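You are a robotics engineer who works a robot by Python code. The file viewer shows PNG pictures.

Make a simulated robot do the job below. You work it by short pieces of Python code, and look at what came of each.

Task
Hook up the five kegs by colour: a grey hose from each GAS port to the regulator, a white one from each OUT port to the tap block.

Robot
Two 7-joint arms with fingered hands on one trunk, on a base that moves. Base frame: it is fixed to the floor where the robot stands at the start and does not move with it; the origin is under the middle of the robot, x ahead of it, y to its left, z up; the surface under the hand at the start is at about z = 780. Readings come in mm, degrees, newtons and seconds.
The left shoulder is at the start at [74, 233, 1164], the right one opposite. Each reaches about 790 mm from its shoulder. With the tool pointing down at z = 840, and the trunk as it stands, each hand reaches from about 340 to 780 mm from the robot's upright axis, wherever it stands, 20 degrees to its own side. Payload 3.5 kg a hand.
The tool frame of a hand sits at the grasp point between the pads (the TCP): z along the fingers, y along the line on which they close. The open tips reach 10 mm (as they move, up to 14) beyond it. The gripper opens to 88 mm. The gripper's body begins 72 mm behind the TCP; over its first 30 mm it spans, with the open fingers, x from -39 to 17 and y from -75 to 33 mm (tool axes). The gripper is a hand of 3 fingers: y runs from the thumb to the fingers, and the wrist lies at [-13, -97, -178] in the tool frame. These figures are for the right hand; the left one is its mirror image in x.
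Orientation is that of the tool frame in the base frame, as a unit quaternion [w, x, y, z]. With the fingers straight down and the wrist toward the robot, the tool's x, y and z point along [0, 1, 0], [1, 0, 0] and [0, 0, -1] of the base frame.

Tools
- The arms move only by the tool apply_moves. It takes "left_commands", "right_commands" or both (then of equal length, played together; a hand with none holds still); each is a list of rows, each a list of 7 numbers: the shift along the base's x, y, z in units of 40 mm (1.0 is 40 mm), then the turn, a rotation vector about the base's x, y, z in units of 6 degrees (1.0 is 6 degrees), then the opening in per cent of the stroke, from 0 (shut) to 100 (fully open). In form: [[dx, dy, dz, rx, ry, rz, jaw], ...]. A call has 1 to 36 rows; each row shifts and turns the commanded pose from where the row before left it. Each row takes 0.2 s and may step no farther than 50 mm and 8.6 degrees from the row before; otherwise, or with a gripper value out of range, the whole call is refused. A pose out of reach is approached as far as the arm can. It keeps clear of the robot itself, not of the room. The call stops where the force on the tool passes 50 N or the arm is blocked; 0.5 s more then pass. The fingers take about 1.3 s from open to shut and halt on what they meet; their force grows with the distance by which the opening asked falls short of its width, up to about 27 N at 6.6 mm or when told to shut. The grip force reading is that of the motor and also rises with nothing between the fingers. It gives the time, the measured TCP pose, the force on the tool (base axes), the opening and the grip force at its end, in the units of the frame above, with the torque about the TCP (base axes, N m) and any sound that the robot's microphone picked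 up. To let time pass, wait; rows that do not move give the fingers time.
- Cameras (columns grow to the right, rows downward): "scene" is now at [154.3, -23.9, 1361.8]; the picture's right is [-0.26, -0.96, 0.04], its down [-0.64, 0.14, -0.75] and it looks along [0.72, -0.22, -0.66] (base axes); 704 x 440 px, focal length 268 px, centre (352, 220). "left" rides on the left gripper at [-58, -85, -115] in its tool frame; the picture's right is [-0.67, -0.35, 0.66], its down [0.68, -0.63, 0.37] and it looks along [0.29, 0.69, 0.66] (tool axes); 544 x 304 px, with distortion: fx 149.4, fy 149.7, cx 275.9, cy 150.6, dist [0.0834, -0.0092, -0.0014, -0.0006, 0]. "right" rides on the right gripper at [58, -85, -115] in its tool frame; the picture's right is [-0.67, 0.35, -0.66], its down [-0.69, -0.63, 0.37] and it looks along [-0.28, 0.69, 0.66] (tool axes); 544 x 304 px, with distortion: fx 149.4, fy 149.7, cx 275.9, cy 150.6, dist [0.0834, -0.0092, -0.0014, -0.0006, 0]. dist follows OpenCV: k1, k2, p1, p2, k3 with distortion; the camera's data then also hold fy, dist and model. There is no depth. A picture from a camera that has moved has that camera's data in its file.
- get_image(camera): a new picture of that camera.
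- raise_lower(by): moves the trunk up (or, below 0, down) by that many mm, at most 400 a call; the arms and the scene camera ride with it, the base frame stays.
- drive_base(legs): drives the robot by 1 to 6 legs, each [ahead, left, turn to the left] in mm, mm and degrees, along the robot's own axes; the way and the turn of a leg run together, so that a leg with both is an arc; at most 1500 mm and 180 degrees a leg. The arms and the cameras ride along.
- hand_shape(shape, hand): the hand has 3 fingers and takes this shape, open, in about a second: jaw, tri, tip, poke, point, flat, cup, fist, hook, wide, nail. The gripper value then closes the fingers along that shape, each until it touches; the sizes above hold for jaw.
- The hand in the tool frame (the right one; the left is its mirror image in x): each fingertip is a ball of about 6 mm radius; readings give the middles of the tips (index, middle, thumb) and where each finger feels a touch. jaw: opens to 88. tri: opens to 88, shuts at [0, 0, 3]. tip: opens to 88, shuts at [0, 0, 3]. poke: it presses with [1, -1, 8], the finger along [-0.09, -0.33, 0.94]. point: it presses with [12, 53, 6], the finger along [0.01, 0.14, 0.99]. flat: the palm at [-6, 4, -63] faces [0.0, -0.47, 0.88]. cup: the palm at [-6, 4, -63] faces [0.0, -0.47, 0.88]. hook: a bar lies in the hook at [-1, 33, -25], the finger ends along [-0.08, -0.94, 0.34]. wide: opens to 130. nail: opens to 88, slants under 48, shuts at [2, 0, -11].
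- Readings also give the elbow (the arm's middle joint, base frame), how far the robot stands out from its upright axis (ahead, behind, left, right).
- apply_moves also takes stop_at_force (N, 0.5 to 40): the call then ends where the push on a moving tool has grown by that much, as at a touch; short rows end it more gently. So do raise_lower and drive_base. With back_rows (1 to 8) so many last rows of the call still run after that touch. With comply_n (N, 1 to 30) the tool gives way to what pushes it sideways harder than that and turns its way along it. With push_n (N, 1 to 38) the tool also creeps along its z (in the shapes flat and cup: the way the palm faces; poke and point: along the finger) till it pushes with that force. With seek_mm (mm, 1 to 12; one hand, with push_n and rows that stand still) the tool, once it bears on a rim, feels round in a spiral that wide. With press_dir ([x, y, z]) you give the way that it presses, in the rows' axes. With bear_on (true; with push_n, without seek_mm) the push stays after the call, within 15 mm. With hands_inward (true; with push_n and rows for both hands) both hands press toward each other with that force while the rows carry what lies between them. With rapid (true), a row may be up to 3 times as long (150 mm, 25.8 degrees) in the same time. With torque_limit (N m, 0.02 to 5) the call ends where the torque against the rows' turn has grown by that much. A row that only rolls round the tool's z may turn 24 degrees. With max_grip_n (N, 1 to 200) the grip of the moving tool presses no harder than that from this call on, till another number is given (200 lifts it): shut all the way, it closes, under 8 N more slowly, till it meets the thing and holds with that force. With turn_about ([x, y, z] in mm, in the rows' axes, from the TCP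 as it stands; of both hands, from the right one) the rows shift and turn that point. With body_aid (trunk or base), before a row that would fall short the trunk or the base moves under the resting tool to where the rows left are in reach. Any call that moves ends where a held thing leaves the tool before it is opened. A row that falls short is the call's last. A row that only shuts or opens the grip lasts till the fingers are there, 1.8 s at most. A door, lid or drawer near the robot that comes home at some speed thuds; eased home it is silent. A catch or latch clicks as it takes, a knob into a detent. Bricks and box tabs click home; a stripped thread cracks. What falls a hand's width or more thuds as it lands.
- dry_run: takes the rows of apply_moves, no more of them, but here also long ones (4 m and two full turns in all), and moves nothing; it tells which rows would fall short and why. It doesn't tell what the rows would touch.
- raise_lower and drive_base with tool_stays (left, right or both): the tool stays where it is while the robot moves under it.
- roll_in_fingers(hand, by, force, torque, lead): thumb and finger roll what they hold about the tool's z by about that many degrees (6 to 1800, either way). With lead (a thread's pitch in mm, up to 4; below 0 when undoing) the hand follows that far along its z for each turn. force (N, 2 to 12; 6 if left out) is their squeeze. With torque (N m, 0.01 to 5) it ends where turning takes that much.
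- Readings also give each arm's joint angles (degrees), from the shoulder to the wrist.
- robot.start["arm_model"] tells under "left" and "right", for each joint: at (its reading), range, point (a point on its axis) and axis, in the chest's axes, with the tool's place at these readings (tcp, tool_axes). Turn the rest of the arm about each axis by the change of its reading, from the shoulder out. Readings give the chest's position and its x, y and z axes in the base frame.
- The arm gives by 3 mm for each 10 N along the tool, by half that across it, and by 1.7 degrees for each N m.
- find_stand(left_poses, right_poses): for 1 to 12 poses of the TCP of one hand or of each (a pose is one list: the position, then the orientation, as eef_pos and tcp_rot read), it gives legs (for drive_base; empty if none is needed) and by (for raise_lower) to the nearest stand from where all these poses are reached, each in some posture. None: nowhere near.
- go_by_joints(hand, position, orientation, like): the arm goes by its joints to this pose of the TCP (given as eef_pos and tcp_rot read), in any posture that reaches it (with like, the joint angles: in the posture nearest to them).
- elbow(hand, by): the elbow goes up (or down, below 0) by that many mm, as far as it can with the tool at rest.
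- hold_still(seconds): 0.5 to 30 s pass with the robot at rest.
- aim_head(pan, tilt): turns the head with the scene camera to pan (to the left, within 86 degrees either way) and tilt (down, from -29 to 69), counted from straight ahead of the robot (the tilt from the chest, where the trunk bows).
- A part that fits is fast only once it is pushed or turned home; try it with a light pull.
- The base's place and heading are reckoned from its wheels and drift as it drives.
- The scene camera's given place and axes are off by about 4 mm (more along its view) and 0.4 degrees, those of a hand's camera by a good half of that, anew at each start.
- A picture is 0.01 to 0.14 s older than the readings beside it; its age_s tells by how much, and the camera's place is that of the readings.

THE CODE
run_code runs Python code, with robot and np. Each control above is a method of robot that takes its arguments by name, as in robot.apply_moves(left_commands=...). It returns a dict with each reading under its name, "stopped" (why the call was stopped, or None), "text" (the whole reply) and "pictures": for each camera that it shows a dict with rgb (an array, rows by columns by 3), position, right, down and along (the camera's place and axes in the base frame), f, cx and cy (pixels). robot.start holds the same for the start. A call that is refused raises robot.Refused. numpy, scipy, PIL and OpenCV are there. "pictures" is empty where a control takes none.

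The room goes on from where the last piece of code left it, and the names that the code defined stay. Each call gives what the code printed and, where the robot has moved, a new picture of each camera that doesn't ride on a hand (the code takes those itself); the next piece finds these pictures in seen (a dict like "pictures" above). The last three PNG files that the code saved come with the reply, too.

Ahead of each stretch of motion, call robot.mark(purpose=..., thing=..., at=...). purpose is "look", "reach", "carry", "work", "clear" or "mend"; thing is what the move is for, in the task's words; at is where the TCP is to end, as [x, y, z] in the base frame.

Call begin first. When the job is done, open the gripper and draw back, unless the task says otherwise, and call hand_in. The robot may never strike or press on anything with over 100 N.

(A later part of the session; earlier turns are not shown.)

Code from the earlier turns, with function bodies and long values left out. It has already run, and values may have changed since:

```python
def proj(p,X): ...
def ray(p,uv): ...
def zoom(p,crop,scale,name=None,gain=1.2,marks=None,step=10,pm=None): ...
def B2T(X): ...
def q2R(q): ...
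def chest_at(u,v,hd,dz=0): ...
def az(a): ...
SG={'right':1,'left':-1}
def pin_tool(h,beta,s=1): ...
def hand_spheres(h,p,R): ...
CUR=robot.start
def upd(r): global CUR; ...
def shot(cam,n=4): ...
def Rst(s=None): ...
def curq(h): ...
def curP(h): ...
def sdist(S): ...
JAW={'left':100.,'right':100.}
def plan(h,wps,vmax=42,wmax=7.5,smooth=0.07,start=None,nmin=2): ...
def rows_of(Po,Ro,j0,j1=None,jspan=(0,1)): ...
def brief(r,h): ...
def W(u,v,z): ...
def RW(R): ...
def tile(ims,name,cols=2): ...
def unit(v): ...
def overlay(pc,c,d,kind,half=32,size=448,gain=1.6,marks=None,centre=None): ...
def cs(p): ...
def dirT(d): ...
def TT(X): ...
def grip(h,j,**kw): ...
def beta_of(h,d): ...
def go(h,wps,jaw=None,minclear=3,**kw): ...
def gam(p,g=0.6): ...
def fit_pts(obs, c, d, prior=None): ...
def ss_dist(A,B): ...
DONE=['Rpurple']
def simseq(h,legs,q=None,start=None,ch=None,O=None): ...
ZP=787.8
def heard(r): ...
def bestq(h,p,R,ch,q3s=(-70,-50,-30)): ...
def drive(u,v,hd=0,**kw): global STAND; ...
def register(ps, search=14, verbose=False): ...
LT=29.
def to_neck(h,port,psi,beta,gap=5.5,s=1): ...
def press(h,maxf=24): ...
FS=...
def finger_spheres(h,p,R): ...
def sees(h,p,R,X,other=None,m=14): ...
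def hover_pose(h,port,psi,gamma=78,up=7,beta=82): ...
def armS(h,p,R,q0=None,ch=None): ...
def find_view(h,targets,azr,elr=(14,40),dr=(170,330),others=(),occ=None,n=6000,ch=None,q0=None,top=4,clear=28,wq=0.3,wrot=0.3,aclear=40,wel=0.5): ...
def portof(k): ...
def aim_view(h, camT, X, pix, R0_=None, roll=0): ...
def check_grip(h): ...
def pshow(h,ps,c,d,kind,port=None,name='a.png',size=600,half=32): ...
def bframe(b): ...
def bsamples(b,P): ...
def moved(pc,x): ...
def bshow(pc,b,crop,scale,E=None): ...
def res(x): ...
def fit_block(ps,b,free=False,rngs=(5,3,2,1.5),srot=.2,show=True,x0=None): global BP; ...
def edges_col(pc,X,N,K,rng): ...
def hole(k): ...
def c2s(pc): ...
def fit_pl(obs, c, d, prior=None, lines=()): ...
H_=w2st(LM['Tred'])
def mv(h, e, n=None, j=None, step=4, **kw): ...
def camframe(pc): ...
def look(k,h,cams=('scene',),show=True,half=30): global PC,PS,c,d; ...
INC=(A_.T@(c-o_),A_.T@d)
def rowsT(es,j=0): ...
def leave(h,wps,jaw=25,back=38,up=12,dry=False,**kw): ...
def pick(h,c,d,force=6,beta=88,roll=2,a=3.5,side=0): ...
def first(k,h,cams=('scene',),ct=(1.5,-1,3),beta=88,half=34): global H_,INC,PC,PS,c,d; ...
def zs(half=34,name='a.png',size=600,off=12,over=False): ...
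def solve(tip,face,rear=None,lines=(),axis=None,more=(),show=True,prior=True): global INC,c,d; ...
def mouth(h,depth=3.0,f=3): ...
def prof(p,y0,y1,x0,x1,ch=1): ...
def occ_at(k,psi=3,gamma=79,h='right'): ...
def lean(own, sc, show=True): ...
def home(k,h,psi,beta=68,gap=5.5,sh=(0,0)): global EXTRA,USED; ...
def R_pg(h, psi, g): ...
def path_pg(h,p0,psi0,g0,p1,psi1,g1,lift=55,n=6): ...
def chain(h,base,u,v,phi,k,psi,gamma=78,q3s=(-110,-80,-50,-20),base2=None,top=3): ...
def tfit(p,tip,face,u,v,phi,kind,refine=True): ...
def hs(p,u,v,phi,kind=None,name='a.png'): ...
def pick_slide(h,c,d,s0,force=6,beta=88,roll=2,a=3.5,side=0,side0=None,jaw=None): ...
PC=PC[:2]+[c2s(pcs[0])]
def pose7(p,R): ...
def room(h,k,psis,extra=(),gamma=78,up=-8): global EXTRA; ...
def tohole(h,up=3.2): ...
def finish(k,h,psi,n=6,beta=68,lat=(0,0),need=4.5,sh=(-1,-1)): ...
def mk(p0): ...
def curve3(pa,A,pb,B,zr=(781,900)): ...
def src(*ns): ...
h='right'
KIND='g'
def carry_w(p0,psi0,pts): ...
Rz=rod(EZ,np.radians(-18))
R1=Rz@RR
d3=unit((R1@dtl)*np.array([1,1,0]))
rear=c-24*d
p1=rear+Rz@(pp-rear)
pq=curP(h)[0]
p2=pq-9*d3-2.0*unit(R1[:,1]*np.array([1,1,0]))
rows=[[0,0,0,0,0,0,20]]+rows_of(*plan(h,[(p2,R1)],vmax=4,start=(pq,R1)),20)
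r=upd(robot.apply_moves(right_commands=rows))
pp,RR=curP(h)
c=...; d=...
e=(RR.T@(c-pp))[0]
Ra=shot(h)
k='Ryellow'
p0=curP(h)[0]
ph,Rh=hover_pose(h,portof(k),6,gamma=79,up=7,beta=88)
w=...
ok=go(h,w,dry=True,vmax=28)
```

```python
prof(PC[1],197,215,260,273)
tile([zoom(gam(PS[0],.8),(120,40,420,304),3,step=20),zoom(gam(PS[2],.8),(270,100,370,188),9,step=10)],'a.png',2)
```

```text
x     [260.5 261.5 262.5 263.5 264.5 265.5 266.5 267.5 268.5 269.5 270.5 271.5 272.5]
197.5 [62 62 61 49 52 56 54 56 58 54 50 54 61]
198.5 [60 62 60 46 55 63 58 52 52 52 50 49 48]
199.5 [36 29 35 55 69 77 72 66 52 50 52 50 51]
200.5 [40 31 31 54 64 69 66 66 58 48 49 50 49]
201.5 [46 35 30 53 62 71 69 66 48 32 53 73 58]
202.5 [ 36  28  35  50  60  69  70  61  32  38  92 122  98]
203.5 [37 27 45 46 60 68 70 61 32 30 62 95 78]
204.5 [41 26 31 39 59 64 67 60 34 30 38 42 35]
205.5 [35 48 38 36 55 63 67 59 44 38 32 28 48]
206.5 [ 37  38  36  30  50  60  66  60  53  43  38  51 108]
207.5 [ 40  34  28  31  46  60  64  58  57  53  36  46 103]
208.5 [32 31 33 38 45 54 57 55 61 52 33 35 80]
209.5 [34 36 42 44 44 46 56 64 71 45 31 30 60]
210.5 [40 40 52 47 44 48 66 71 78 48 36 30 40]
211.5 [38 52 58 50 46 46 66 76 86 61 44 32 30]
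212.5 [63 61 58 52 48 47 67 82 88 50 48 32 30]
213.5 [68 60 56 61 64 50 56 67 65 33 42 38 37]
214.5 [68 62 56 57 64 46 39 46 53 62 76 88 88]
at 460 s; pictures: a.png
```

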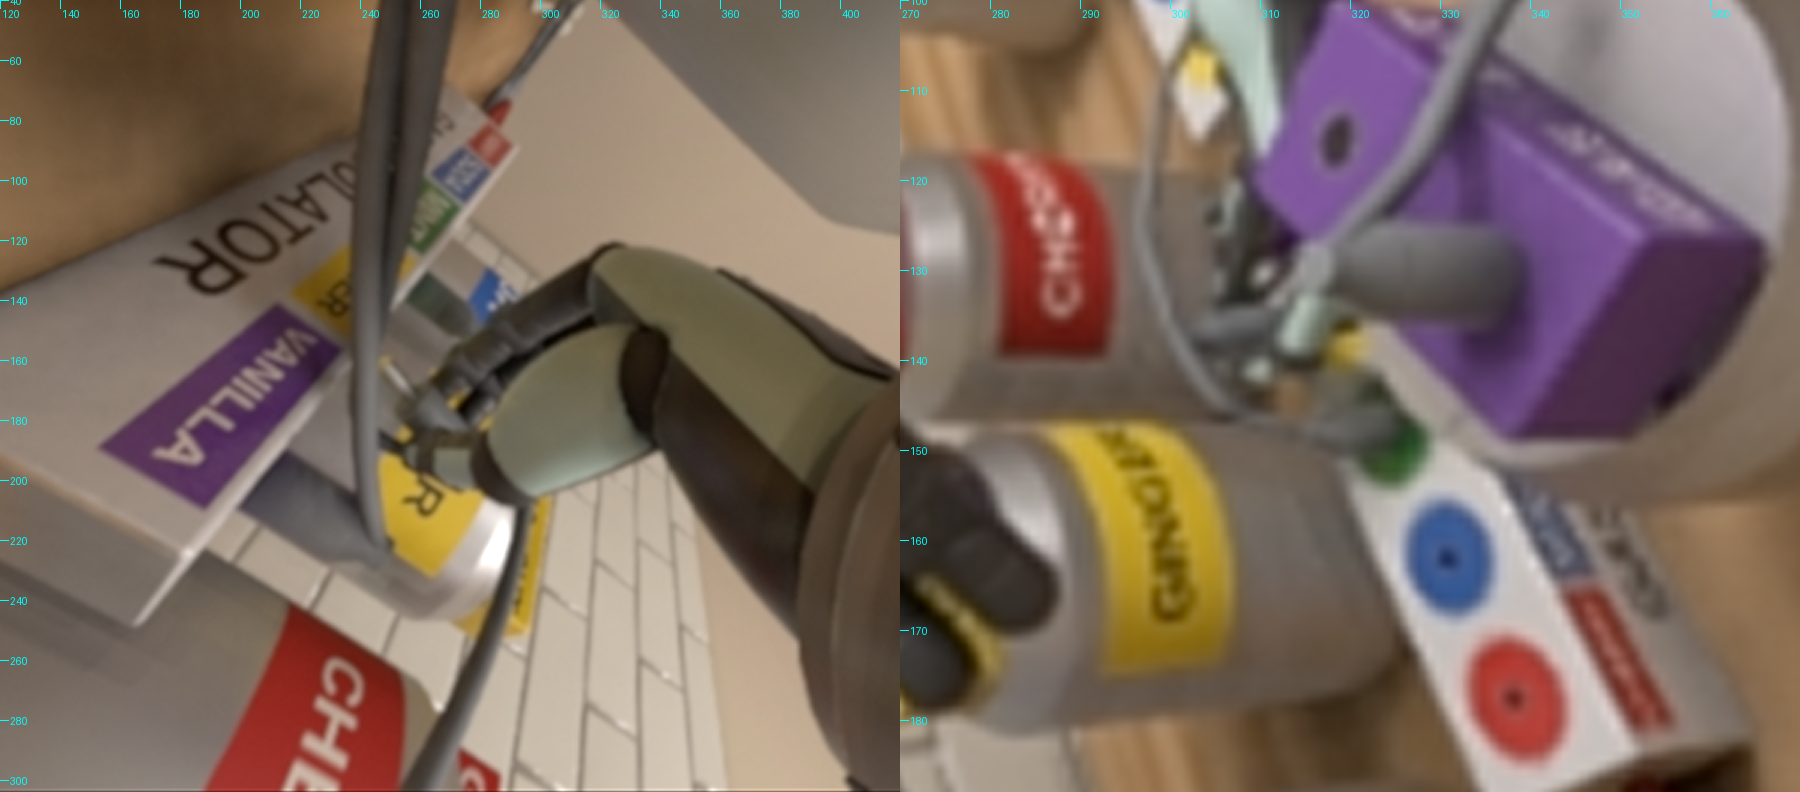

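```python
def solve(tip,face,rear=None,lines=(),axis=None,more=(),show=True,prior=True,l2=()):
    global c,d,INC
    obs=[(PC[0],LT,tip,.4),(PC[0],13,face,.5)]+([(PC[1],-24,rear,np.array([.3,.8]))] if rear else [])+list(more)
    ln=[(PC[1],uv,.28) for uv in lines]+([(PC[0],axis,1.)] if axis else [])+[(PC[2],uv,.4) for uv in l2]
    c0,d0=c,d; pp,RR=curP(h)
    c,d=fit_pl(obs,c,d,lines=ln,prior=(lambda c,d:np.r_[RR.T@(c-c0)/np.array([5,2,3]),(RR.T@(d-d0))[1]/.12]) if prior else None)
    print('beta %.0f'%beta_of(h,d),'dir',B2T(d).round(2),'tip-hole',B2T(c+LT*d-H_).round(1),'body-hole',B2T(c-H_).round(1))
    o_,A_=camframe(PC[0]); INC=(A_.T@(c-o_),A_.T@d)
    if show: tile([overlay(gam(p,.8),c,d,KIND,size=440,marks=[H_],centre=c+8*d,gain=1.2,half=38) for p in PC],'a.png',len(PC))
solve((247.8,160),(258.3,172.3),lines=[(267.9,211.8),(265.7,200.5)],l2=[(304,136.2),(308,135.7)])
```

```text
res [-0.   0.3  0.1 -0.4 -0.1  0.1 -0.3 -0.1] tip sd [1.6 1.2 0.3]
beta 95 dir [-0.28  0.02 -0.96] tip-hole [-5.2  0.1  7.5] body-hole [ 2.9 -0.5 35.4]
at 460 s; pictures: a.png
```

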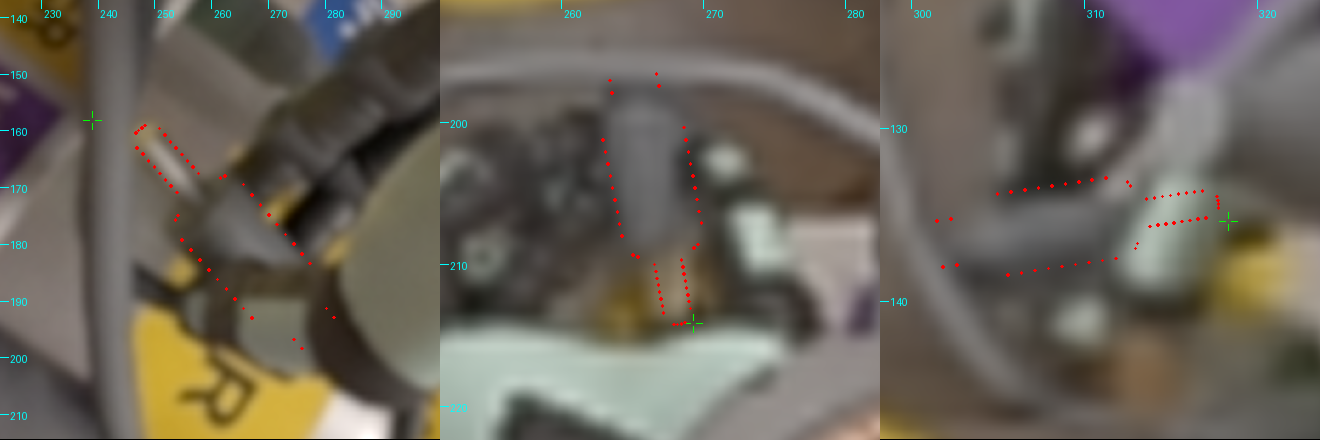

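```python
def inhand_table(Ra,tip,face,h):
    pp_=np.array(Ra['cur'][h+'_eef_pos']); RR_=q2R(Ra['cur'][h+'_tcp_rot'])
    cc,dd=fit_pts([(cs(Ra),LT,tip,.5),(cs(Ra),13,face,.6)],pp_+RR_@np.array([0,-2,3]),RR_@pin_tool(h,88),prior=lambda c,d:[(c[2]-ZP)/.3,d[2]/.02])
    o,A=camframe(cs(Ra)); print('in tool',(RR_.T@(cc-pp_)).round(1),(RR_.T@dd).round(2),'tip',(RR_.T@(cc+LT*dd-pp_)).round(1)); return A.T@(cc-o),A.T@dd
ic=inhand_table(Ra,(248.2,160),(258.3,171),h)
o_,A_=camframe(PC[0]); print('table-based tip-hole',B2T(o_+A_@(ic[0]+LT*ic[1])-H_).round(1))
solve((247.8,160),(258.3,172.3),lines=[(267.9,211.8),(265.7,200.5)],l2=[(304,136.2),(308,135.7)],more=[(PC[1],LT,(268.1,212.9),np.array([.3,.4]))],show=False)
```

```text
res [-0.6 -0.5  0.8  0.6]
in tool [-2.6 -3.2  3.1] [0.99 0.11 0.04] tip [26.2  0.1  4.4]
table-based tip-hole [-0.7  4.5  7.7]
res [-0.3  0.7  0.1 -0.1 -0.4  1.1 -0.6  0.2  0.  -0.2] tip sd [0.9 0.7 0.3]
beta 93 dir [-0.24  0.05 -0.97] tip-hole [-4.   0.9  7.6] body-hole [ 3.1 -0.4 35.7]
at 460 s; pictures: none, as the robot has not moved
```

```python
robot.mark(purpose='work',thing='insert the grey plug in the ginger regulator port',at=[float(x) for x in portof(k)+np.array([0,0,18])])
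c=c+W(.3,.3,0)-W(0,0,0)
tohole(h,up=3.2); look(k,h,('scene','left'),show=False); zs(28,off=18); prof(PC[1],199,217,262,275)
```

```text
ok [737.5 262.3 861. ] F [-0.9 -0.4  0.2] [[5.4, 9.3, 3.6], [-8.4, 7.8, 3.9], [-0.1, -14.4, 3.0]] []
right 51 shift [-0.3  1.8 -1.2] [0.   0.02 0.02]
scene 56 shift [-0.9 -0.6  0.4] [ 0.04 -0.02 -0.01]
left 59 shift [-0.9  0.2 -1.2] [ 0.1  -0.01 -0.11]
rms 0.22 [ 27.7  122.    17.6   21.17  -2.7  -20.95]
tip-hole [-0.4  0.4  3.2] dir [-0.24  0.05 -0.97]
right hole [244.6 158.8] tip [247.7 160.3] face [258.4 172.2] rear [280.8 197.7]
scene hole [269.4 214.5] tip [268.9 213.8] face [268.1 208.7] rear [266.  196.6]
left hole [318.2 135.5] tip [317.5 135.5] face [312.7 136. ] rear [301.3 137.2]
x     [262.5 263.5 264.5 265.5 266.5 267.5 268.5 269.5 270.5 271.5 272.5 273.5 274.5]
199.5 [43 52 51 61 68 62 57 56 55 53 51 50 46]
200.5 [32 35 54 68 76 71 64 61 62 54 50 52 50]
201.5 [38 36 56 61 66 72 66 55 51 53 56 51 49]
202.5 [ 30  28  46  56  66  66  61  46  39  84 106  76  50]
203.5 [ 27  42  45  59  66  69  60  33  36  89 132 113  53]
204.5 [20 23 39 56 62 66 57 28 27 43 60 54 37]
205.5 [28 27 34 54 61 65 56 40 33 32 24 31 36]
206.5 [33 34 30 50 60 63 59 53 39 34 36 73 82]
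207.5 [ 38  28  29  47  62  62  56  55  46  35  52 120 149]
208.5 [ 36  30  43  46  57  61  58  58  55  37  42  97 148]
209.5 [ 36  43  45  43  51  62  61  58  47  36  32  69 141]
210.5 [ 40  47  48  42  46  67  70  70  45  40  31  58 127]
211.5 [46 49 46 40 40 65 75 82 52 43 32 35 56]
212.5 [69 56 48 48 49 64 80 89 57 48 32 30 34]
213.5 [70 64 71 84 82 72 80 70 41 47 36 37 40]
214.5 [68 84 86 86 79 54 42 48 52 60 62 62 57]
215.5 [ 77  82  85  88  61  49  60  80 103 124 136 141 128]
216.5 [137 128 115 106 102 116 132 136 141 144 144 148 150]
at 461 s; pictures: scene, a.png
```

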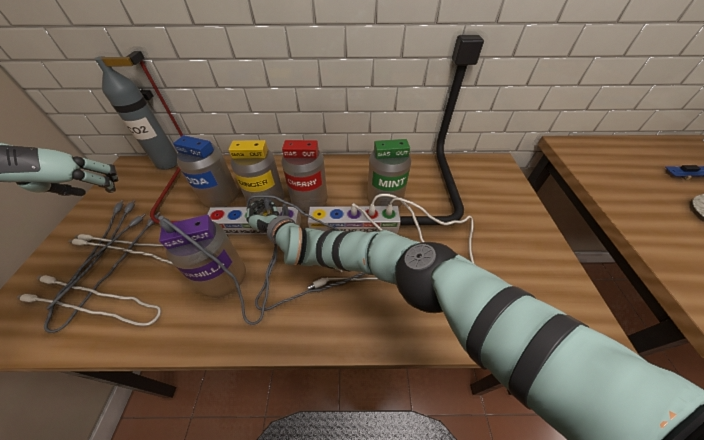

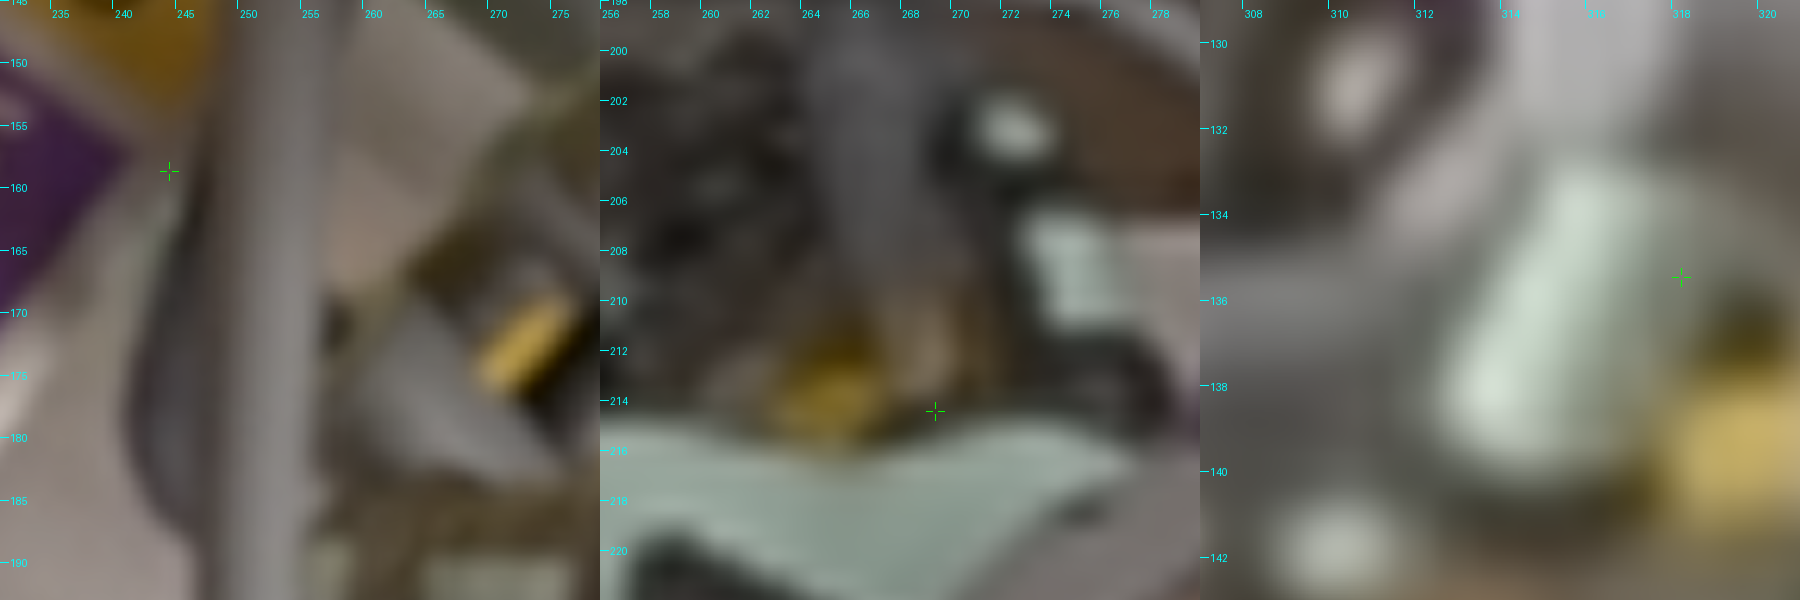

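```python
pb=curP(h)[0]
r=upd(robot.apply_moves(right_commands=rowsT([(0.1,-0.3,-1.6),(0,-0.2,-1.6),(-.3,0,-1.5),(-.4,0,-1.5),(-.4,0,-1.5)]),stop_at_force=3))
print(r['stopped'] is not None,B2T(curP(h)[0]-pb),B2T(r[h+'_force']),CUR[h+'_fingertips'],heard(r))
look(k,h,('scene',),show=False); zs(28,off=18)
```

```text
True [-1.41  1.51 -7.3 ] [-0.11 -0.57  2.4 ] [[5.4, 9.3, 3.6], [-8.2, 8.8, 4.0], [-1.2, -14.0, 2.7]] []
right 43 shift [-0.5  1.9 -1.1] [-0.11  0.06 -0.03]
scene 64 shift [-0.5  0.2 -0.5] [ 0.03 -0.03 -0.05]
rms 0.22 [ 27.7  122.    17.6   21.17  -2.7  -20.95]
tip-hole [-1.3  0.5 -3.6] dir [-0.24  0.05 -0.97]
right hole [249.8 163.6] tip [247.7 160.3] face [258.4 172.2] rear [280.8 197.7]
scene hole [269.4 214.3] tip [269.5 215.6] face [268.6 210.6] rear [266.6 198.5]
at 463 s; pictures: scene, a.png
```

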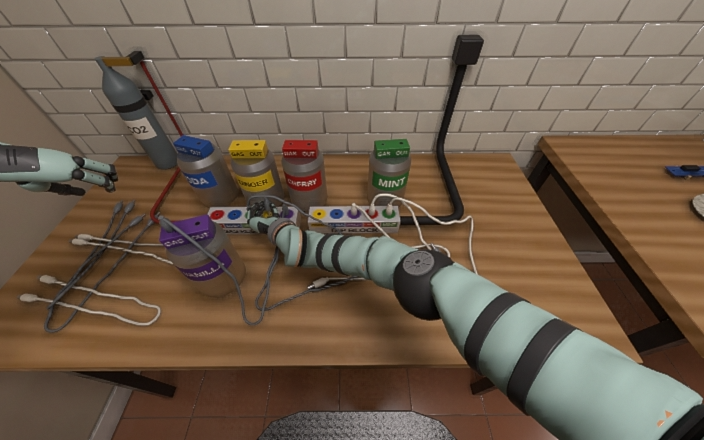

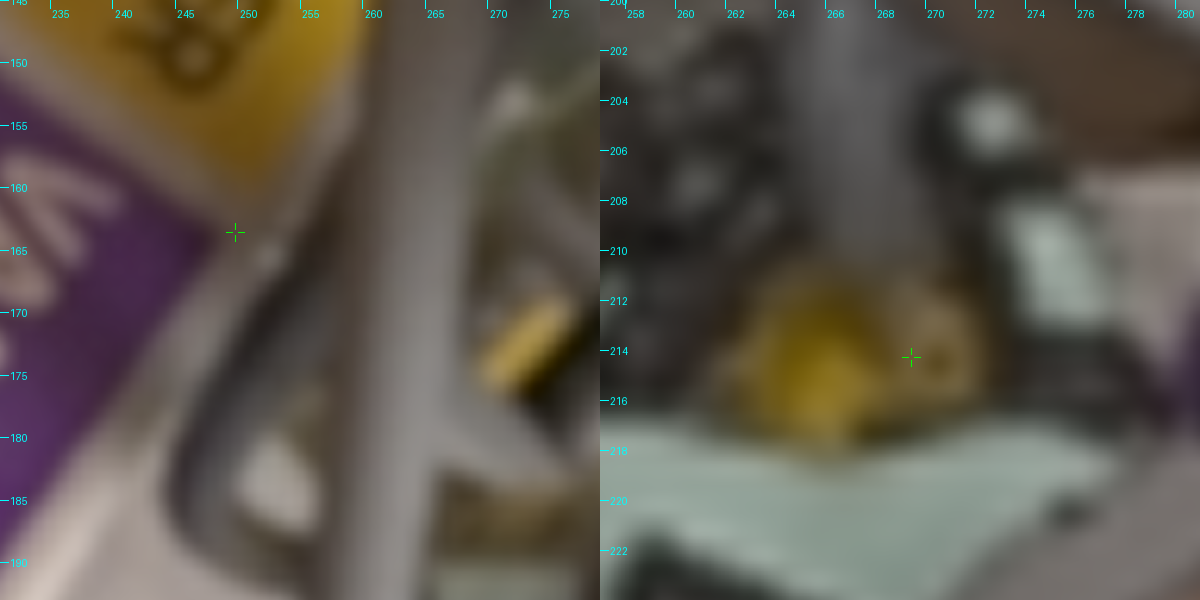

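```python
pb=curP(h)[0]
r=upd(robot.apply_moves(right_commands=rowsT([(-1.2,0.1,0)]*4),push_n=3.5,press_dir=[0,0,-1]))
print(r['stopped'],B2T(curP(h)[0]-pb),B2T(r[h+'_force']),CUR[h+'_fingertips'],heard(r))
look(k,h,('scene',),show=False); zs(28,off=14)
```

```text
None [-3.43 -0.52  0.5 ] [1.58 0.05 3.6 ] [[5.4, 9.3, 3.6], [-8.2, 8.8, 4.0], [-1.2, -14.0, 2.7]] []
right 38 shift [ 1.7  2.2 -3. ] [-0.07  0.06 -0.04]
scene 69 shift [-0.5  0.1 -0.2] [ 0.04 -0.03 -0.04]
rms 0.21 [ 27.7  122.    17.6   21.17  -2.7  -20.95]
tip-hole [-5.3  1.  -3.1] dir [-0.24  0.05 -0.97]
right hole [247.4 165.6] tip [247.7 160.3] face [258.4 172.2] rear [280.8 197.7]
scene hole [269.4 214.3] tip [268.9 216.6] face [268.1 211.6] rear [266.  199.6]
at 464 s; pictures: scene, a.png
```

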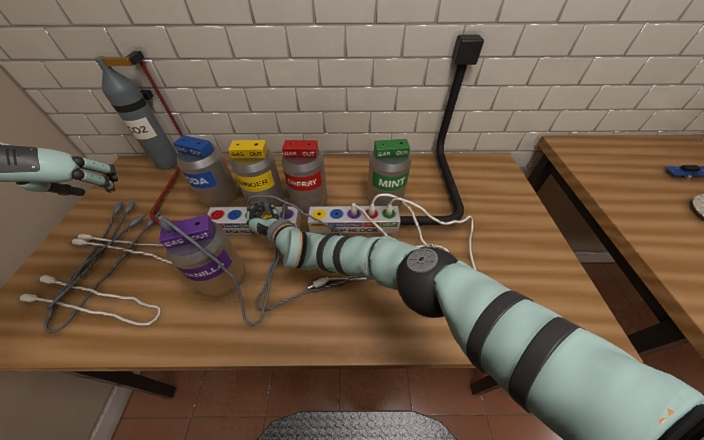

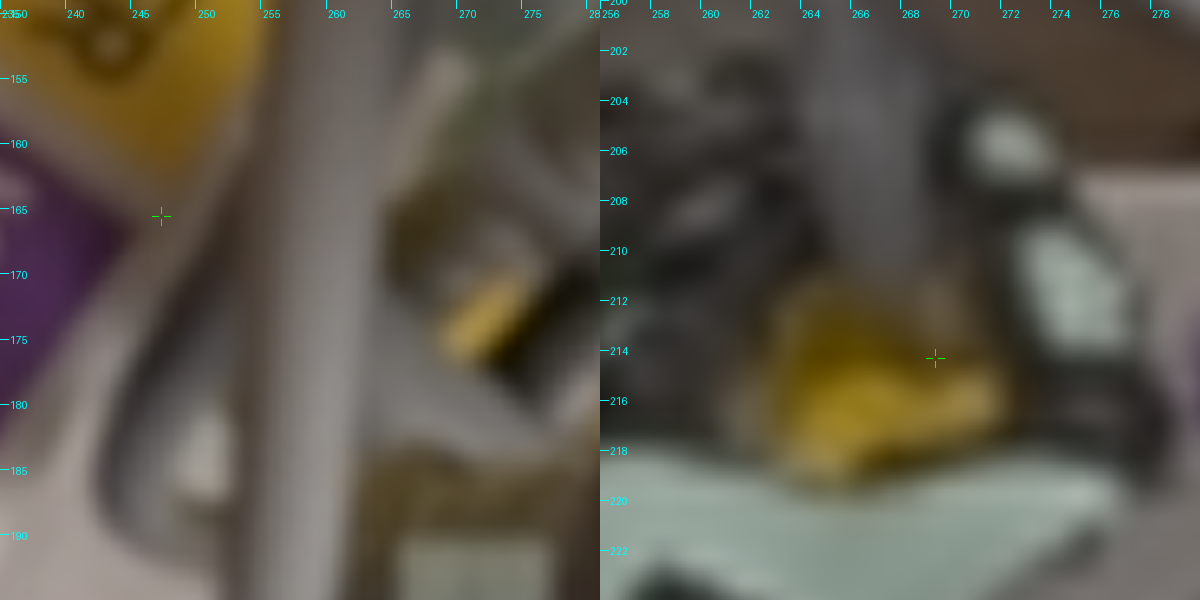

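```python
ok=finish(k,h,6,lat=(-1.5,0),sh=(-1,0)); print(DONE)
```

```text
True [-1.96  0.98 -5.2 ] [-0.67 -0.78  3.2 ] [[4.3, 7.8, 3.7], [-10.0, 8.3, 3.7], [-3.8, -13.9, 2.7]] []
neck off [-0.74 -1.04 -1.31] None
shut [[5.3, 10.0, 2.5], [-9.0, 11.1, 2.0], [0.4, -7.8, 1.7]] [[5.8, 7.0, 6.0], None, [1.6, -4.9, 6.0]]
False F [-0.01  0.32  0.6 ] moved [  1.7    1.16 -17.  ] []
True F [ 0.51 -0.24  0.7 ] moved [  1.72   1.7  -17.6 ] []
no snap
['Rpurple', 'Gpurple', 'Tred', 'Tpurple', 'Tgreen', 'Rgreen']
at 472 s; pictures: scene
```

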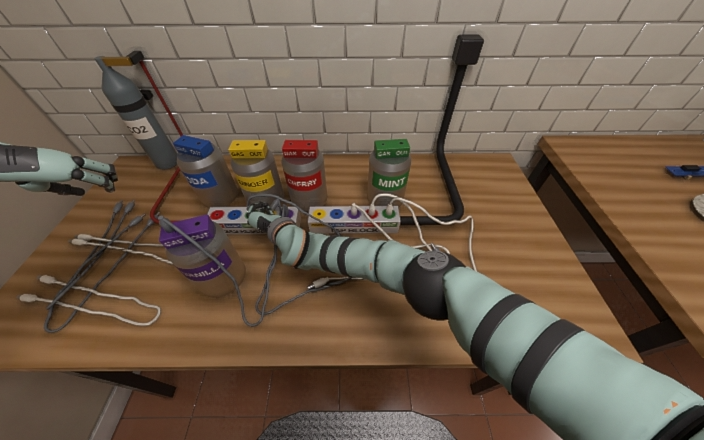

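```python
print(CUR['text'])
look(k,h,('scene','left'),show=False)
tile([zoom(gam(PS[0],.8),(190,110,330,250),5,step=10,gain=1.35),zoom(gam(PS[1],.8),(245,185,295,235),14,step=5),zoom(gam(PS[2],.8),(290,115,340,165),14,step=5)],'a.png',3) if False else None
tile([zoom(gam(PS[0],.8),(190,110,330,250),4.5,step=10,gain=1.35),zoom(gam(PS[1],.8),(245,185,295,235),12.6,step=5),zoom(gam(PS[2],.8),(290,115,340,165),12.6,step=5)],'a.png',3)
```

```text
t: 472.4
left_eef_pos: [682.9, 214.7, 1079.7]
left_tcp_rot: [0.001, 0.966, -0.001, 0.259]
left_force: [0.4, 0.2, 0.0]
left_ft_torque: [0.02, -0.02, -0.04]
left_grip_width: 24.8
left_grip_force: 0.0
left_shape: jaw
left_fingertips: [[-4.8, 19.2, 4.2], [9.1, 19.4, 3.0], [-0.6, -19.6, 2.6]]
left_joint angles: [-3.1, 92.4, 26.7, 110.6, 129.4, -69.5, -41.2]
left_elbow: [374.2, 473.1, 1169.0]
right_eef_pos: [773.0, -8.7, 854.8]
right_tcp_rot: [0.562, 0.221, 0.797, 0.016]
right_force: [0.4, -0.4, 0.7]
right_ft_torque: [0.02, -0.02, -0.02]
right_grip_width: 0.0
right_grip_force: 14.2
right_shape: jaw
right_fingertips: [[4.6, 3.7, 3.7], [-8.8, 2.2, 2.9], [0.1, -2.0, 2.3]]
right_joint angles: [77.0, -6.8, -87.6, 38.4, -39.1, -30.3, 74.1]
right_elbow: [371.0, -220.6, 1025.7]
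right joints allow a turn about the tool's z of: [20.0, -30.0]
trunk travel left (down, up): [-230.0, 225.0]
robot x, y, heading: [117.1, -4.6, -20.5]
stands out: [631.0, 243.0, 605.0, 313.0]
chest position: [130.7, -8.3, 1152.0]
chest axes: [[0.9277, -0.3472, -0.1369], [0.3502, 0.9367, -0.0023], [0.129, -0.0458, 0.9906]]
head pan, tilt: [0.0, 42.1]
stopped in row 1 (right hand): the held thing left the tool; the commanded pose is now the measured one
right 37 shift [ 1.   1.6 -1.3] [ 0.04 -0.   -0.02]
scene 58 shift [-0.6  0.3 -0.3] [ 0.04 -0.02 -0.04]
left 68 shift [-0.1 -0.4 -2.4] [0.06 0.01 0.01]
rms 0.24 [ 27.7  122.    17.6   21.17  -2.7  -20.95]
tip-hole [-11.6   8.1  -0.6] dir [-0.43  0.32 -0.85]
at 477 s; pictures: a.png
```

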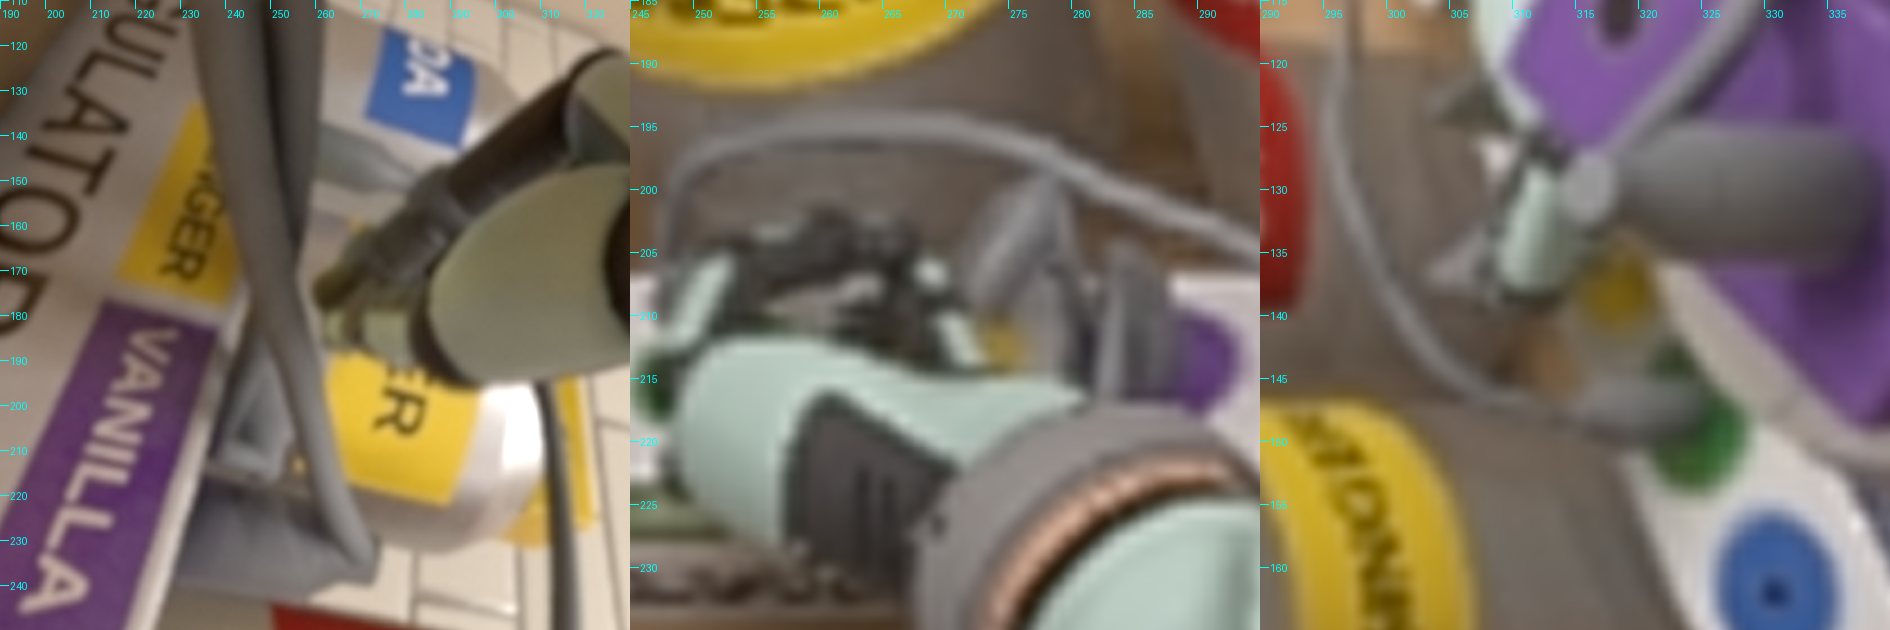

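```python
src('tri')
def tri3(obs):
    A=np.zeros((3,3)); b=np.zeros(3)
    for pc,uv in obs:
        w=unit(ray(pc,uv)); M=np.eye(3)-np.outer(w,w); A+=M; b+=M@pc['position']
    X=np.linalg.solve(A,b); print(TT(X),[(proj(pc,X)[0]-uv).round(1).tolist() for pc,uv in obs]); return X
tri3([(PC[1],(278,199.5)),(PC[2],(302.7,136.8))]); tri3([(PC[1],(278,199.5)),(PC[0],(248,212))]); tri3([(PC[1],(278,199.5)),(PC[2],(303,123))])
print([proj(p,H_)[0].round(1) for p in PC])
tile([zoom(gam(PS[0],.7),(215,165,285,235),9,step=5,gain=1.35),zoom(gam(PS[1],.8),(260,192,290,222),21,step=2),zoom(gam(PS[2],.8),(296,118,326,148),21,step=2)],'a.png',3)
```

```text
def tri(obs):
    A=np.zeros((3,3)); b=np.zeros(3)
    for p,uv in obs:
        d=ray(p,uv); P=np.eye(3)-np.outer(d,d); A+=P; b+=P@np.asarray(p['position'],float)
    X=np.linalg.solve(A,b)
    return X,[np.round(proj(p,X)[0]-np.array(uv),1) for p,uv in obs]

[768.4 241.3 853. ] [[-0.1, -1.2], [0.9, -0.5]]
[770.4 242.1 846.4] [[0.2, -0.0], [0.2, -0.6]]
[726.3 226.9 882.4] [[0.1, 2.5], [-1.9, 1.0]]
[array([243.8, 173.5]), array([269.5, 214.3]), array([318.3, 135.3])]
at 477 s; pictures: a.png
```

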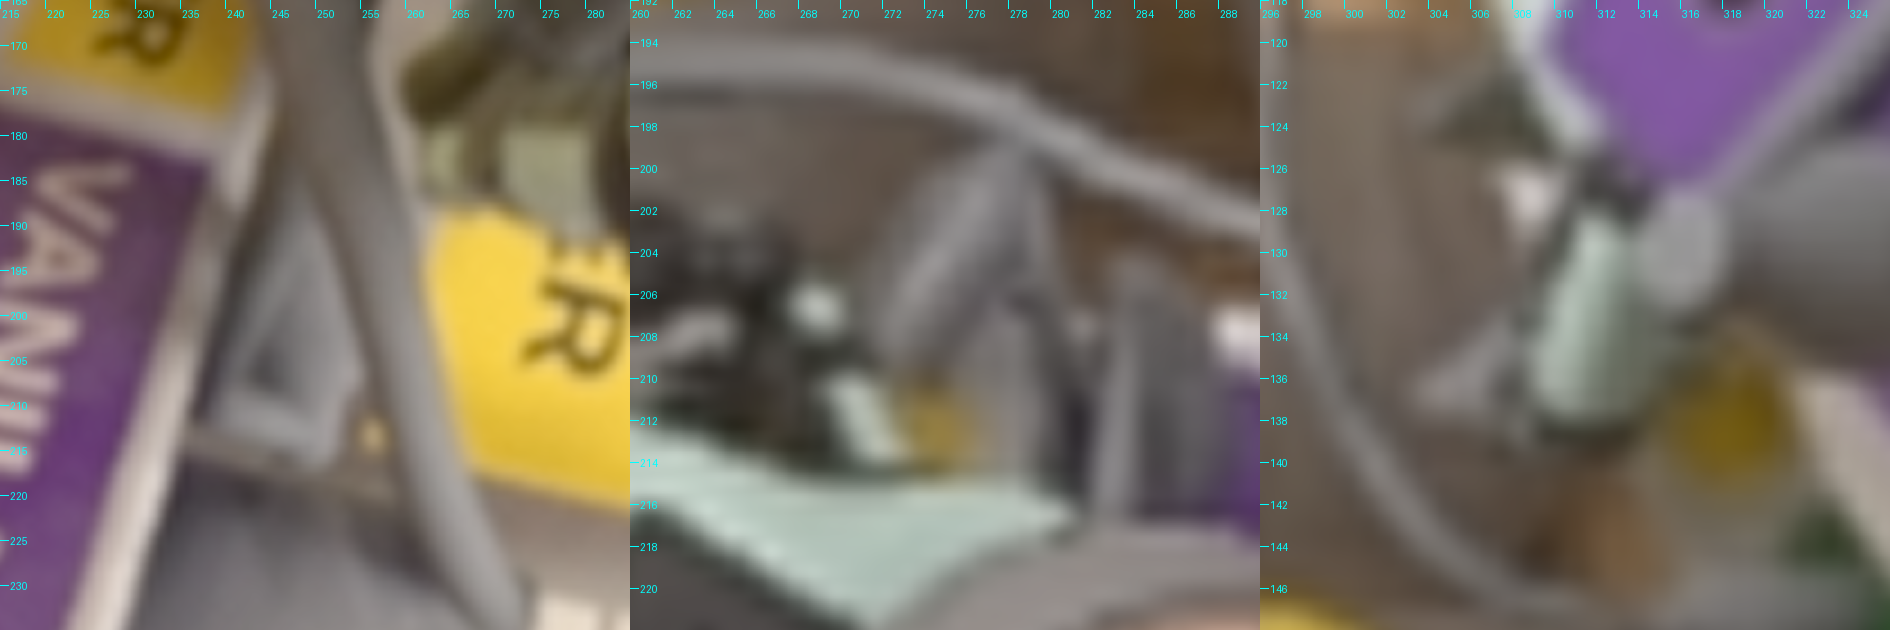

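```python
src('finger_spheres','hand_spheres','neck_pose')
apex=W(769,242,850); ax=unit(H_-apex); print(B2T(ax),dirT(ax))
def pinch_pose(h,X,psi,g):
    R=RW(R_pg(h,psi,g)); ti=np.array([5*SG[h],9,3.]); tt=np.array([0,-10,2.]); return X-R@((ti+tt)/2+np.array([0,0,1.])),R
X=apex+6*ax
for psi,g in((-28,55),(-28,40),(-20,50),(-35,50),(-28,25)):
    p,R=pinch_pose(h,X,psi,g); pa=p-38*R[:,2]
    print(psi,g,TT(p),TT(pa),'fingers',sdist(finger_spheres(h,p,R))); simseq(h,[('pre',[(pa,R)]),('in',[(p,R)])])
```

```text
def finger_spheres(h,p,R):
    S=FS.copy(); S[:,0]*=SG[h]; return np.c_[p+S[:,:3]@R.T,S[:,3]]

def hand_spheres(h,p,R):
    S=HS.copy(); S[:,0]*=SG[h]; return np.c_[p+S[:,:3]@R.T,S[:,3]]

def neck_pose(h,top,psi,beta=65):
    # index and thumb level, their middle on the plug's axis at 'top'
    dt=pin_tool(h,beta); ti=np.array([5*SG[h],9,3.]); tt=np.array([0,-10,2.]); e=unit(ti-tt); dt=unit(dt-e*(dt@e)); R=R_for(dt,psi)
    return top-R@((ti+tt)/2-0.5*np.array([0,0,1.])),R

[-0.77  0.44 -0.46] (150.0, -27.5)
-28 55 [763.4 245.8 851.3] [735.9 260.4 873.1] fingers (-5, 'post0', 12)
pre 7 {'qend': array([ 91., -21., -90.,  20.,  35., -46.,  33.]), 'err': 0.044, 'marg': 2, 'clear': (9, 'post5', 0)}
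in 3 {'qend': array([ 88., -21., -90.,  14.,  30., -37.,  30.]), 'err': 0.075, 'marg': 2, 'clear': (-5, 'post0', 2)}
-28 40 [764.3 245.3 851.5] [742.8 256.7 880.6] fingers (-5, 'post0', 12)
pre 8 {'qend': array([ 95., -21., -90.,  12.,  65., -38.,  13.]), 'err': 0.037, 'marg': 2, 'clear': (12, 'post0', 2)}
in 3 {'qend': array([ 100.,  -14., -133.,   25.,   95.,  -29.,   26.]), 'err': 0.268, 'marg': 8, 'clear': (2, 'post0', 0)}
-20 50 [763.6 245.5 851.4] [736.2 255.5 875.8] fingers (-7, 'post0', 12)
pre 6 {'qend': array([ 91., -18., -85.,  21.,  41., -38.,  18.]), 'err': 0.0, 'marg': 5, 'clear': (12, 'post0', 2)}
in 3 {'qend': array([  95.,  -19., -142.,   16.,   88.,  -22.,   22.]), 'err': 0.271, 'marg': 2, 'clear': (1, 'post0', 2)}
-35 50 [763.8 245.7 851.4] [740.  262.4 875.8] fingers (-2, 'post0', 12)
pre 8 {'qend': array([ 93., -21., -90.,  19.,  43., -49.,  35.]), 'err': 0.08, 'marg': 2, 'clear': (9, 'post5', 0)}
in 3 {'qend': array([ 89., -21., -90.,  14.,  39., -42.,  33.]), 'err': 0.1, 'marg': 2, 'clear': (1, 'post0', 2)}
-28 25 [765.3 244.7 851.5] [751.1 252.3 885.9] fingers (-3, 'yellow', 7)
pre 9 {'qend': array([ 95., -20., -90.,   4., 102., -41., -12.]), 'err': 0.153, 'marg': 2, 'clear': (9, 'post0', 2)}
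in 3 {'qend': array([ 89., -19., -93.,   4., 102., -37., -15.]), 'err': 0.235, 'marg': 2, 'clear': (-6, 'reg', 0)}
at 477 s; pictures: none, as the robot has not moved
```

```python
G3=np.array([W(*x) for x in[(734,305,874),(735,295,890),(734,278,896),(734,258,898),(730,237,898),(723,217,892),(713,193,886),(704,173,880),(695,156,872)]])
from scipy.interpolate import interp1d
G3=interp1d(np.arange(len(G3)),G3,axis=0)(np.linspace(0,len(G3)-1,40)); G3=np.c_[G3,np.full(40,3.)]
print(FS.round(0).tolist())
for psi in(-30,-20,-10,0):
  for g in(20,30,40,50):
    p,R=pinch_pose(h,X,psi,g); F=np.vstack([finger_spheres(h,p,R),hand_spheres(h,p,R)])
    print(psi,g,sdist(F),round(ss_dist(F,G3)),[bestq(h,p,R,chest_at(*b),q3s=(-100,))[-1:] for b in((115,37,18),(115,130,0))])
```

```text
[[5.0, 11.0, 3.0, 6.0], [-9.0, 11.0, 3.0, 6.0], [5.0, 22.0, -6.0, 7.0], [-9.0, 22.0, -6.0, 7.0], [6.0, 33.0, -16.0, 7.0], [-9.0, 33.0, -16.0, 7.0], [8.0, 40.0, -30.0, 8.0], [-12.0, 40.0, -30.0, 8.0], [10.0, 38.0, -50.0, 10.0], [-14.0, 38.0, -50.0, 10.0], [0.0, -12.0, 2.0, 6.0], [0.0, -20.0, -8.0, 8.0], [0.0, -28.0, -20.0, 9.0], [3.0, -36.0, -36.0, 12.0], [3.0, -42.0, -55.0, 16.0], [-2.0, 15.0, -68.0, 20.0], [-2.0, -20.0, -75.0, 22.0]]
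-30 20 (-6, 'yellow', 7) -10 [['[94, 20, -100, 53, 78, -41, 36] m43 c1'], ['[96, 5, -100, 38, 97, -35, 6] m27 c2']]
-30 30 (-4, 'post0', 12) -11 [['[94, 19, -100, 56, 64, -49, 47] m41 c0'], ['[95, 6, -100, 46, 71, -38, 27] m28 c0']]
-30 40 (-5, 'post0', 12) -14 [['[93, 16, -100, 57, 54, -57, 54] m39 c-1'], ['[94, 5, -100, 50, 53, -45, 40] m27 c-1']]
-30 50 (-4, 'post0', 12) -15 [['[91, 13, -100, 57, 46, -66, 58] m35 c0'], ['[92, 3, -100, 52, 41, -53, 48] m25 c0']]
-20 20 (-2, 'yellow', 7) -6 [['[94, 22, -100, 53, 87, -34, 16] m45 c3'], ['[95, 6, -100, 36, 114, -33, -20] m28 c3']]
-20 30 (-3, 'post0', 12) -13 [['[93, 22, -100, 59, 64, -40, 35] m45 c0'], ['[95, 9, -100, 48, 78, -30, 8] m31 c0']]
-20 40 (-6, 'post0', 12) -14 [['[92, 21, -100, 62, 49, -48, 47] m43 c-2'], ['[94, 9, -100, 54, 52, -35, 30] m32 c-2']]
-20 50 (-7, 'post0', 12) -10 [['[90, 19, -100, 64, 39, -57, 54] m41 c-3'], ['[92, 8, -100, 58, 35, -44, 43] m31 c-3']]
-10 20 (4, 'yellow', 7) -1 [['[93, 23, -100, 51, 103, -30, -10] m46 c6'], ['[94, 4, -100, 30, 136, -36, -47] m27 c6']]
-10 30 (0, 'post0', 12) -9 [['[93, 25, -100, 60, 70, -30, 17] m47 c2'], ['[94, 10, -100, 46, 98, -25, -21] m33 c2']]
-10 40 (-3, 'post0', 12) -17 [['[91, 25, -100, 65, 46, -37, 37] m47 c-1'], ['[93, 12, -100, 55, 57, -25, 13] m35 c-1']]
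-10 50 (-6, 'post0', 13) -10 [['[89, 23, -100, 68, 31, -46, 48] m46 c-3'], ['[91, 13, -100, 61, 29, -32, 35] m35 c-4']]
0 20 (9, 'post0', 13) -8 [['[92, 23, -100, 46, 126, -31, -40] m37 c10'], []]
0 30 (4, 'post0', 13) -9 [['[92, 26, -100, 58, 87, -23, -11] m47 c6'], ['[94, 10, -100, 42, 128, -26, -57] m33 c6']]
0 40 (-1, 'post0', 13) -10 [['[91, 27, -100, 65, 48, -26, 21] m47 c2'], ['[93, 14, -100, 54, 81, -16, -22] m36 c2']]
0 50 (-6, 'post0', 13) -14 [['[89, 27, -100, 70, 25, -34, 41] m47 c-1'], ['[90, 15, -100, 60, 28, -19, 24] m38 c-1']]
at 477 s; pictures: none, as the robot has not moved
```

```python
p,R=pinch_pose(h,X,-5,23)
robot.mark(purpose='mend',thing='grey plug that tipped over on the regulator',at=[float(x) for x in p])
pp,RR=curP(h)
w=[(W(705,266,866),RR),(W(695,258,905),RW(R_pg(h,0,52))),(W(715,250,930),RW(R_pg(h,0,42)))]
simseq(h,[('up',w)])
ok=go(h,w,dry=True,jaw=22,minclear=-99)
if ok:
    go(h,w,jaw=22,vmax=22,minclear=-99)
    drive(115,37,18,tool_stays='right'); S=shot('scene',6); register([S]); print(TT(curP(h)[0]),curq(h))
    look(k,h,('scene','left'),show=False)
    apex=W(769,242,850); print([proj(p_,apex)[0].round(1) for p_ in PC])
    ims=[]
    for p_ in PC:
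        u_,v_=proj(p_,(apex+H_)/2)[0].round(); w_={'right':40,'scene':18,'left':18}[p_['cam']]
        ims.append(zoom(gam(p_,.8),(u_-w_,v_-w_,u_+w_,v_+w_),620/2/w_,step=5 if w_>20 else 2,gain=1.25,pm=proj(p_,np.array([H_,apex]))))
    tile(ims,'a.png',3)
```

```text
up 7 {'qend': array([ 110.,    2., -112.,   53.,   80.,  -17.,    4.]), 'err': 0.0, 'marg': 18, 'clear': (21, 'reg', 2)}
7 rows {'qend': array([ 110.,    2., -111.,   53.,   79.,  -18.,    4.]), 'err': 0.0, 'marg': 15, 'clear': (12, 'post0', 2)} every row is in reach
t 479.6 stop=None | T [714.7 248.7 931.4] F [-0.3  0.2 -0.8] w 19.9 gf 0.0 q [ 111    3 -112   55   76  -18    8] || right joints allow a turn about the tool's z of: [0.0, 0.0]
stop None base [109.2  33.8  18.1] []
stand 5 [ 5.02  0.11 -0.02] n 12 median err 0.09 bad []
[712.5 251.8 931.1] [ 102.5   32.4 -103.9   83.5   47.5  -37.    38.4]
right 98 shift [-0.2  0.7 -2.8] [ 0.02 -0.11  0.14]
scene 76 shift [-1.   0.1 -0.1] [ 0.03 -0.03 -0.08]
left 48 shift [-2.8  1.4  0.2] [ 0.14 -0.05 -0.1 ]
rms 0.24 [ 27.7  122.    17.6   21.17  -2.7  -20.95]
tip-hole [-41.7 -11.1  82.2] dir [-0.77  0.07 -0.63]
[array([214., 197.]), array([357.2, 190.9]), array([283.2,  98.6])]
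at 483 s; pictures: scene, a.png
```

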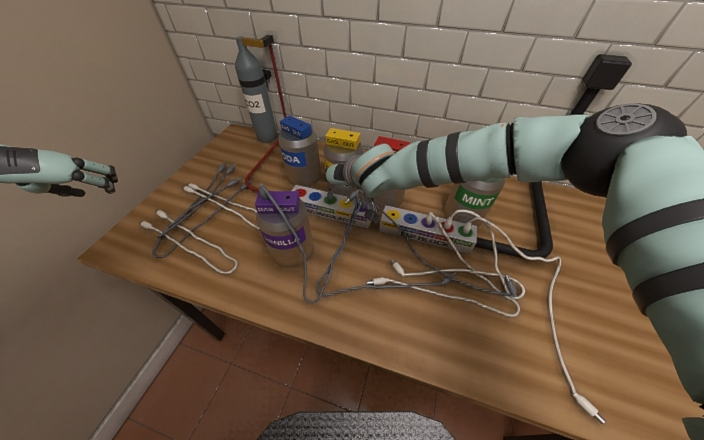

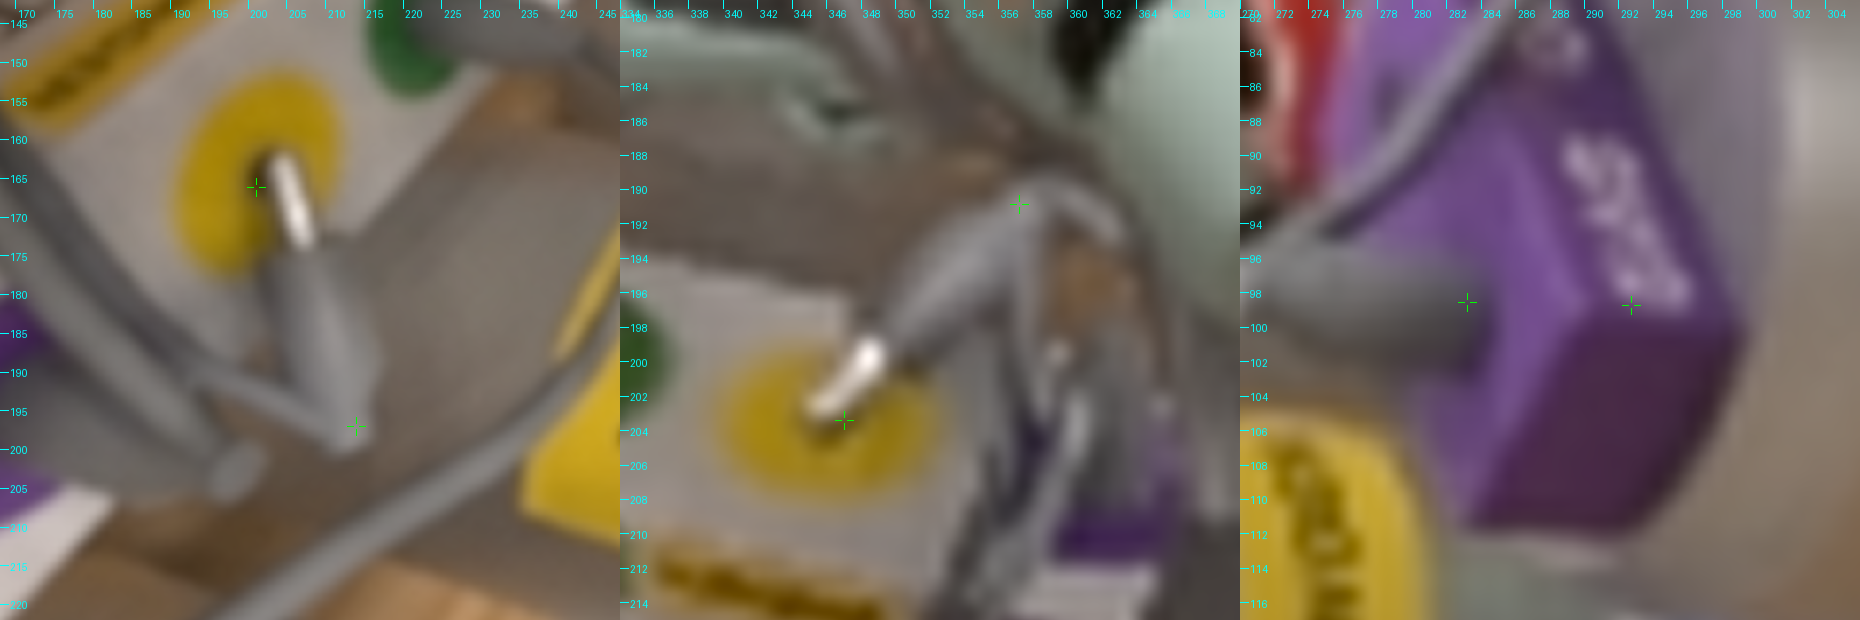

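```python
c0=W(752,253,839); d0=ax
c,d=fit_pl([(PC[0],LT,(204.1,162),.5),(PC[0],13,(207.6,174),.6),(PC[0],-24,(212.8,197.5),1.2),(PC[1],LT,(344.9,203),.4),(PC[1],13,(349.3,198.8),.6)],c0,d0,lines=[(PC[1],(354,194.8),.4)])
print(TT(c),dirT(d),'tip',TT(c+LT*d),'rear',TT(c-24*d))
tile([overlay(gam(p,.8),c,d,KIND,size=560,marks=[H_],centre=c,gain=1.2,half=45) for p in PC[:2]],'a.png',2)
tile([zoom(gam(PS[0],.8),(0,0,330,304),3,step=20),zoom(gam(PS[1],.8),(280,180,420,310),7,step=10)],'b.png',2)
```

```text
res [ 0.8  0.5 -0.7 -0.6 -0.1  1.   0.5  0.7 -0.5  0.9 -0.9] tip sd [3.3 1.8 3.1]
[755.3 252.3 839.2] (155.4, -13.1) tip [729.6 264.  832.6] rear [776.5 242.6 844.6]
at 483 s; pictures: a.png, b.png
```

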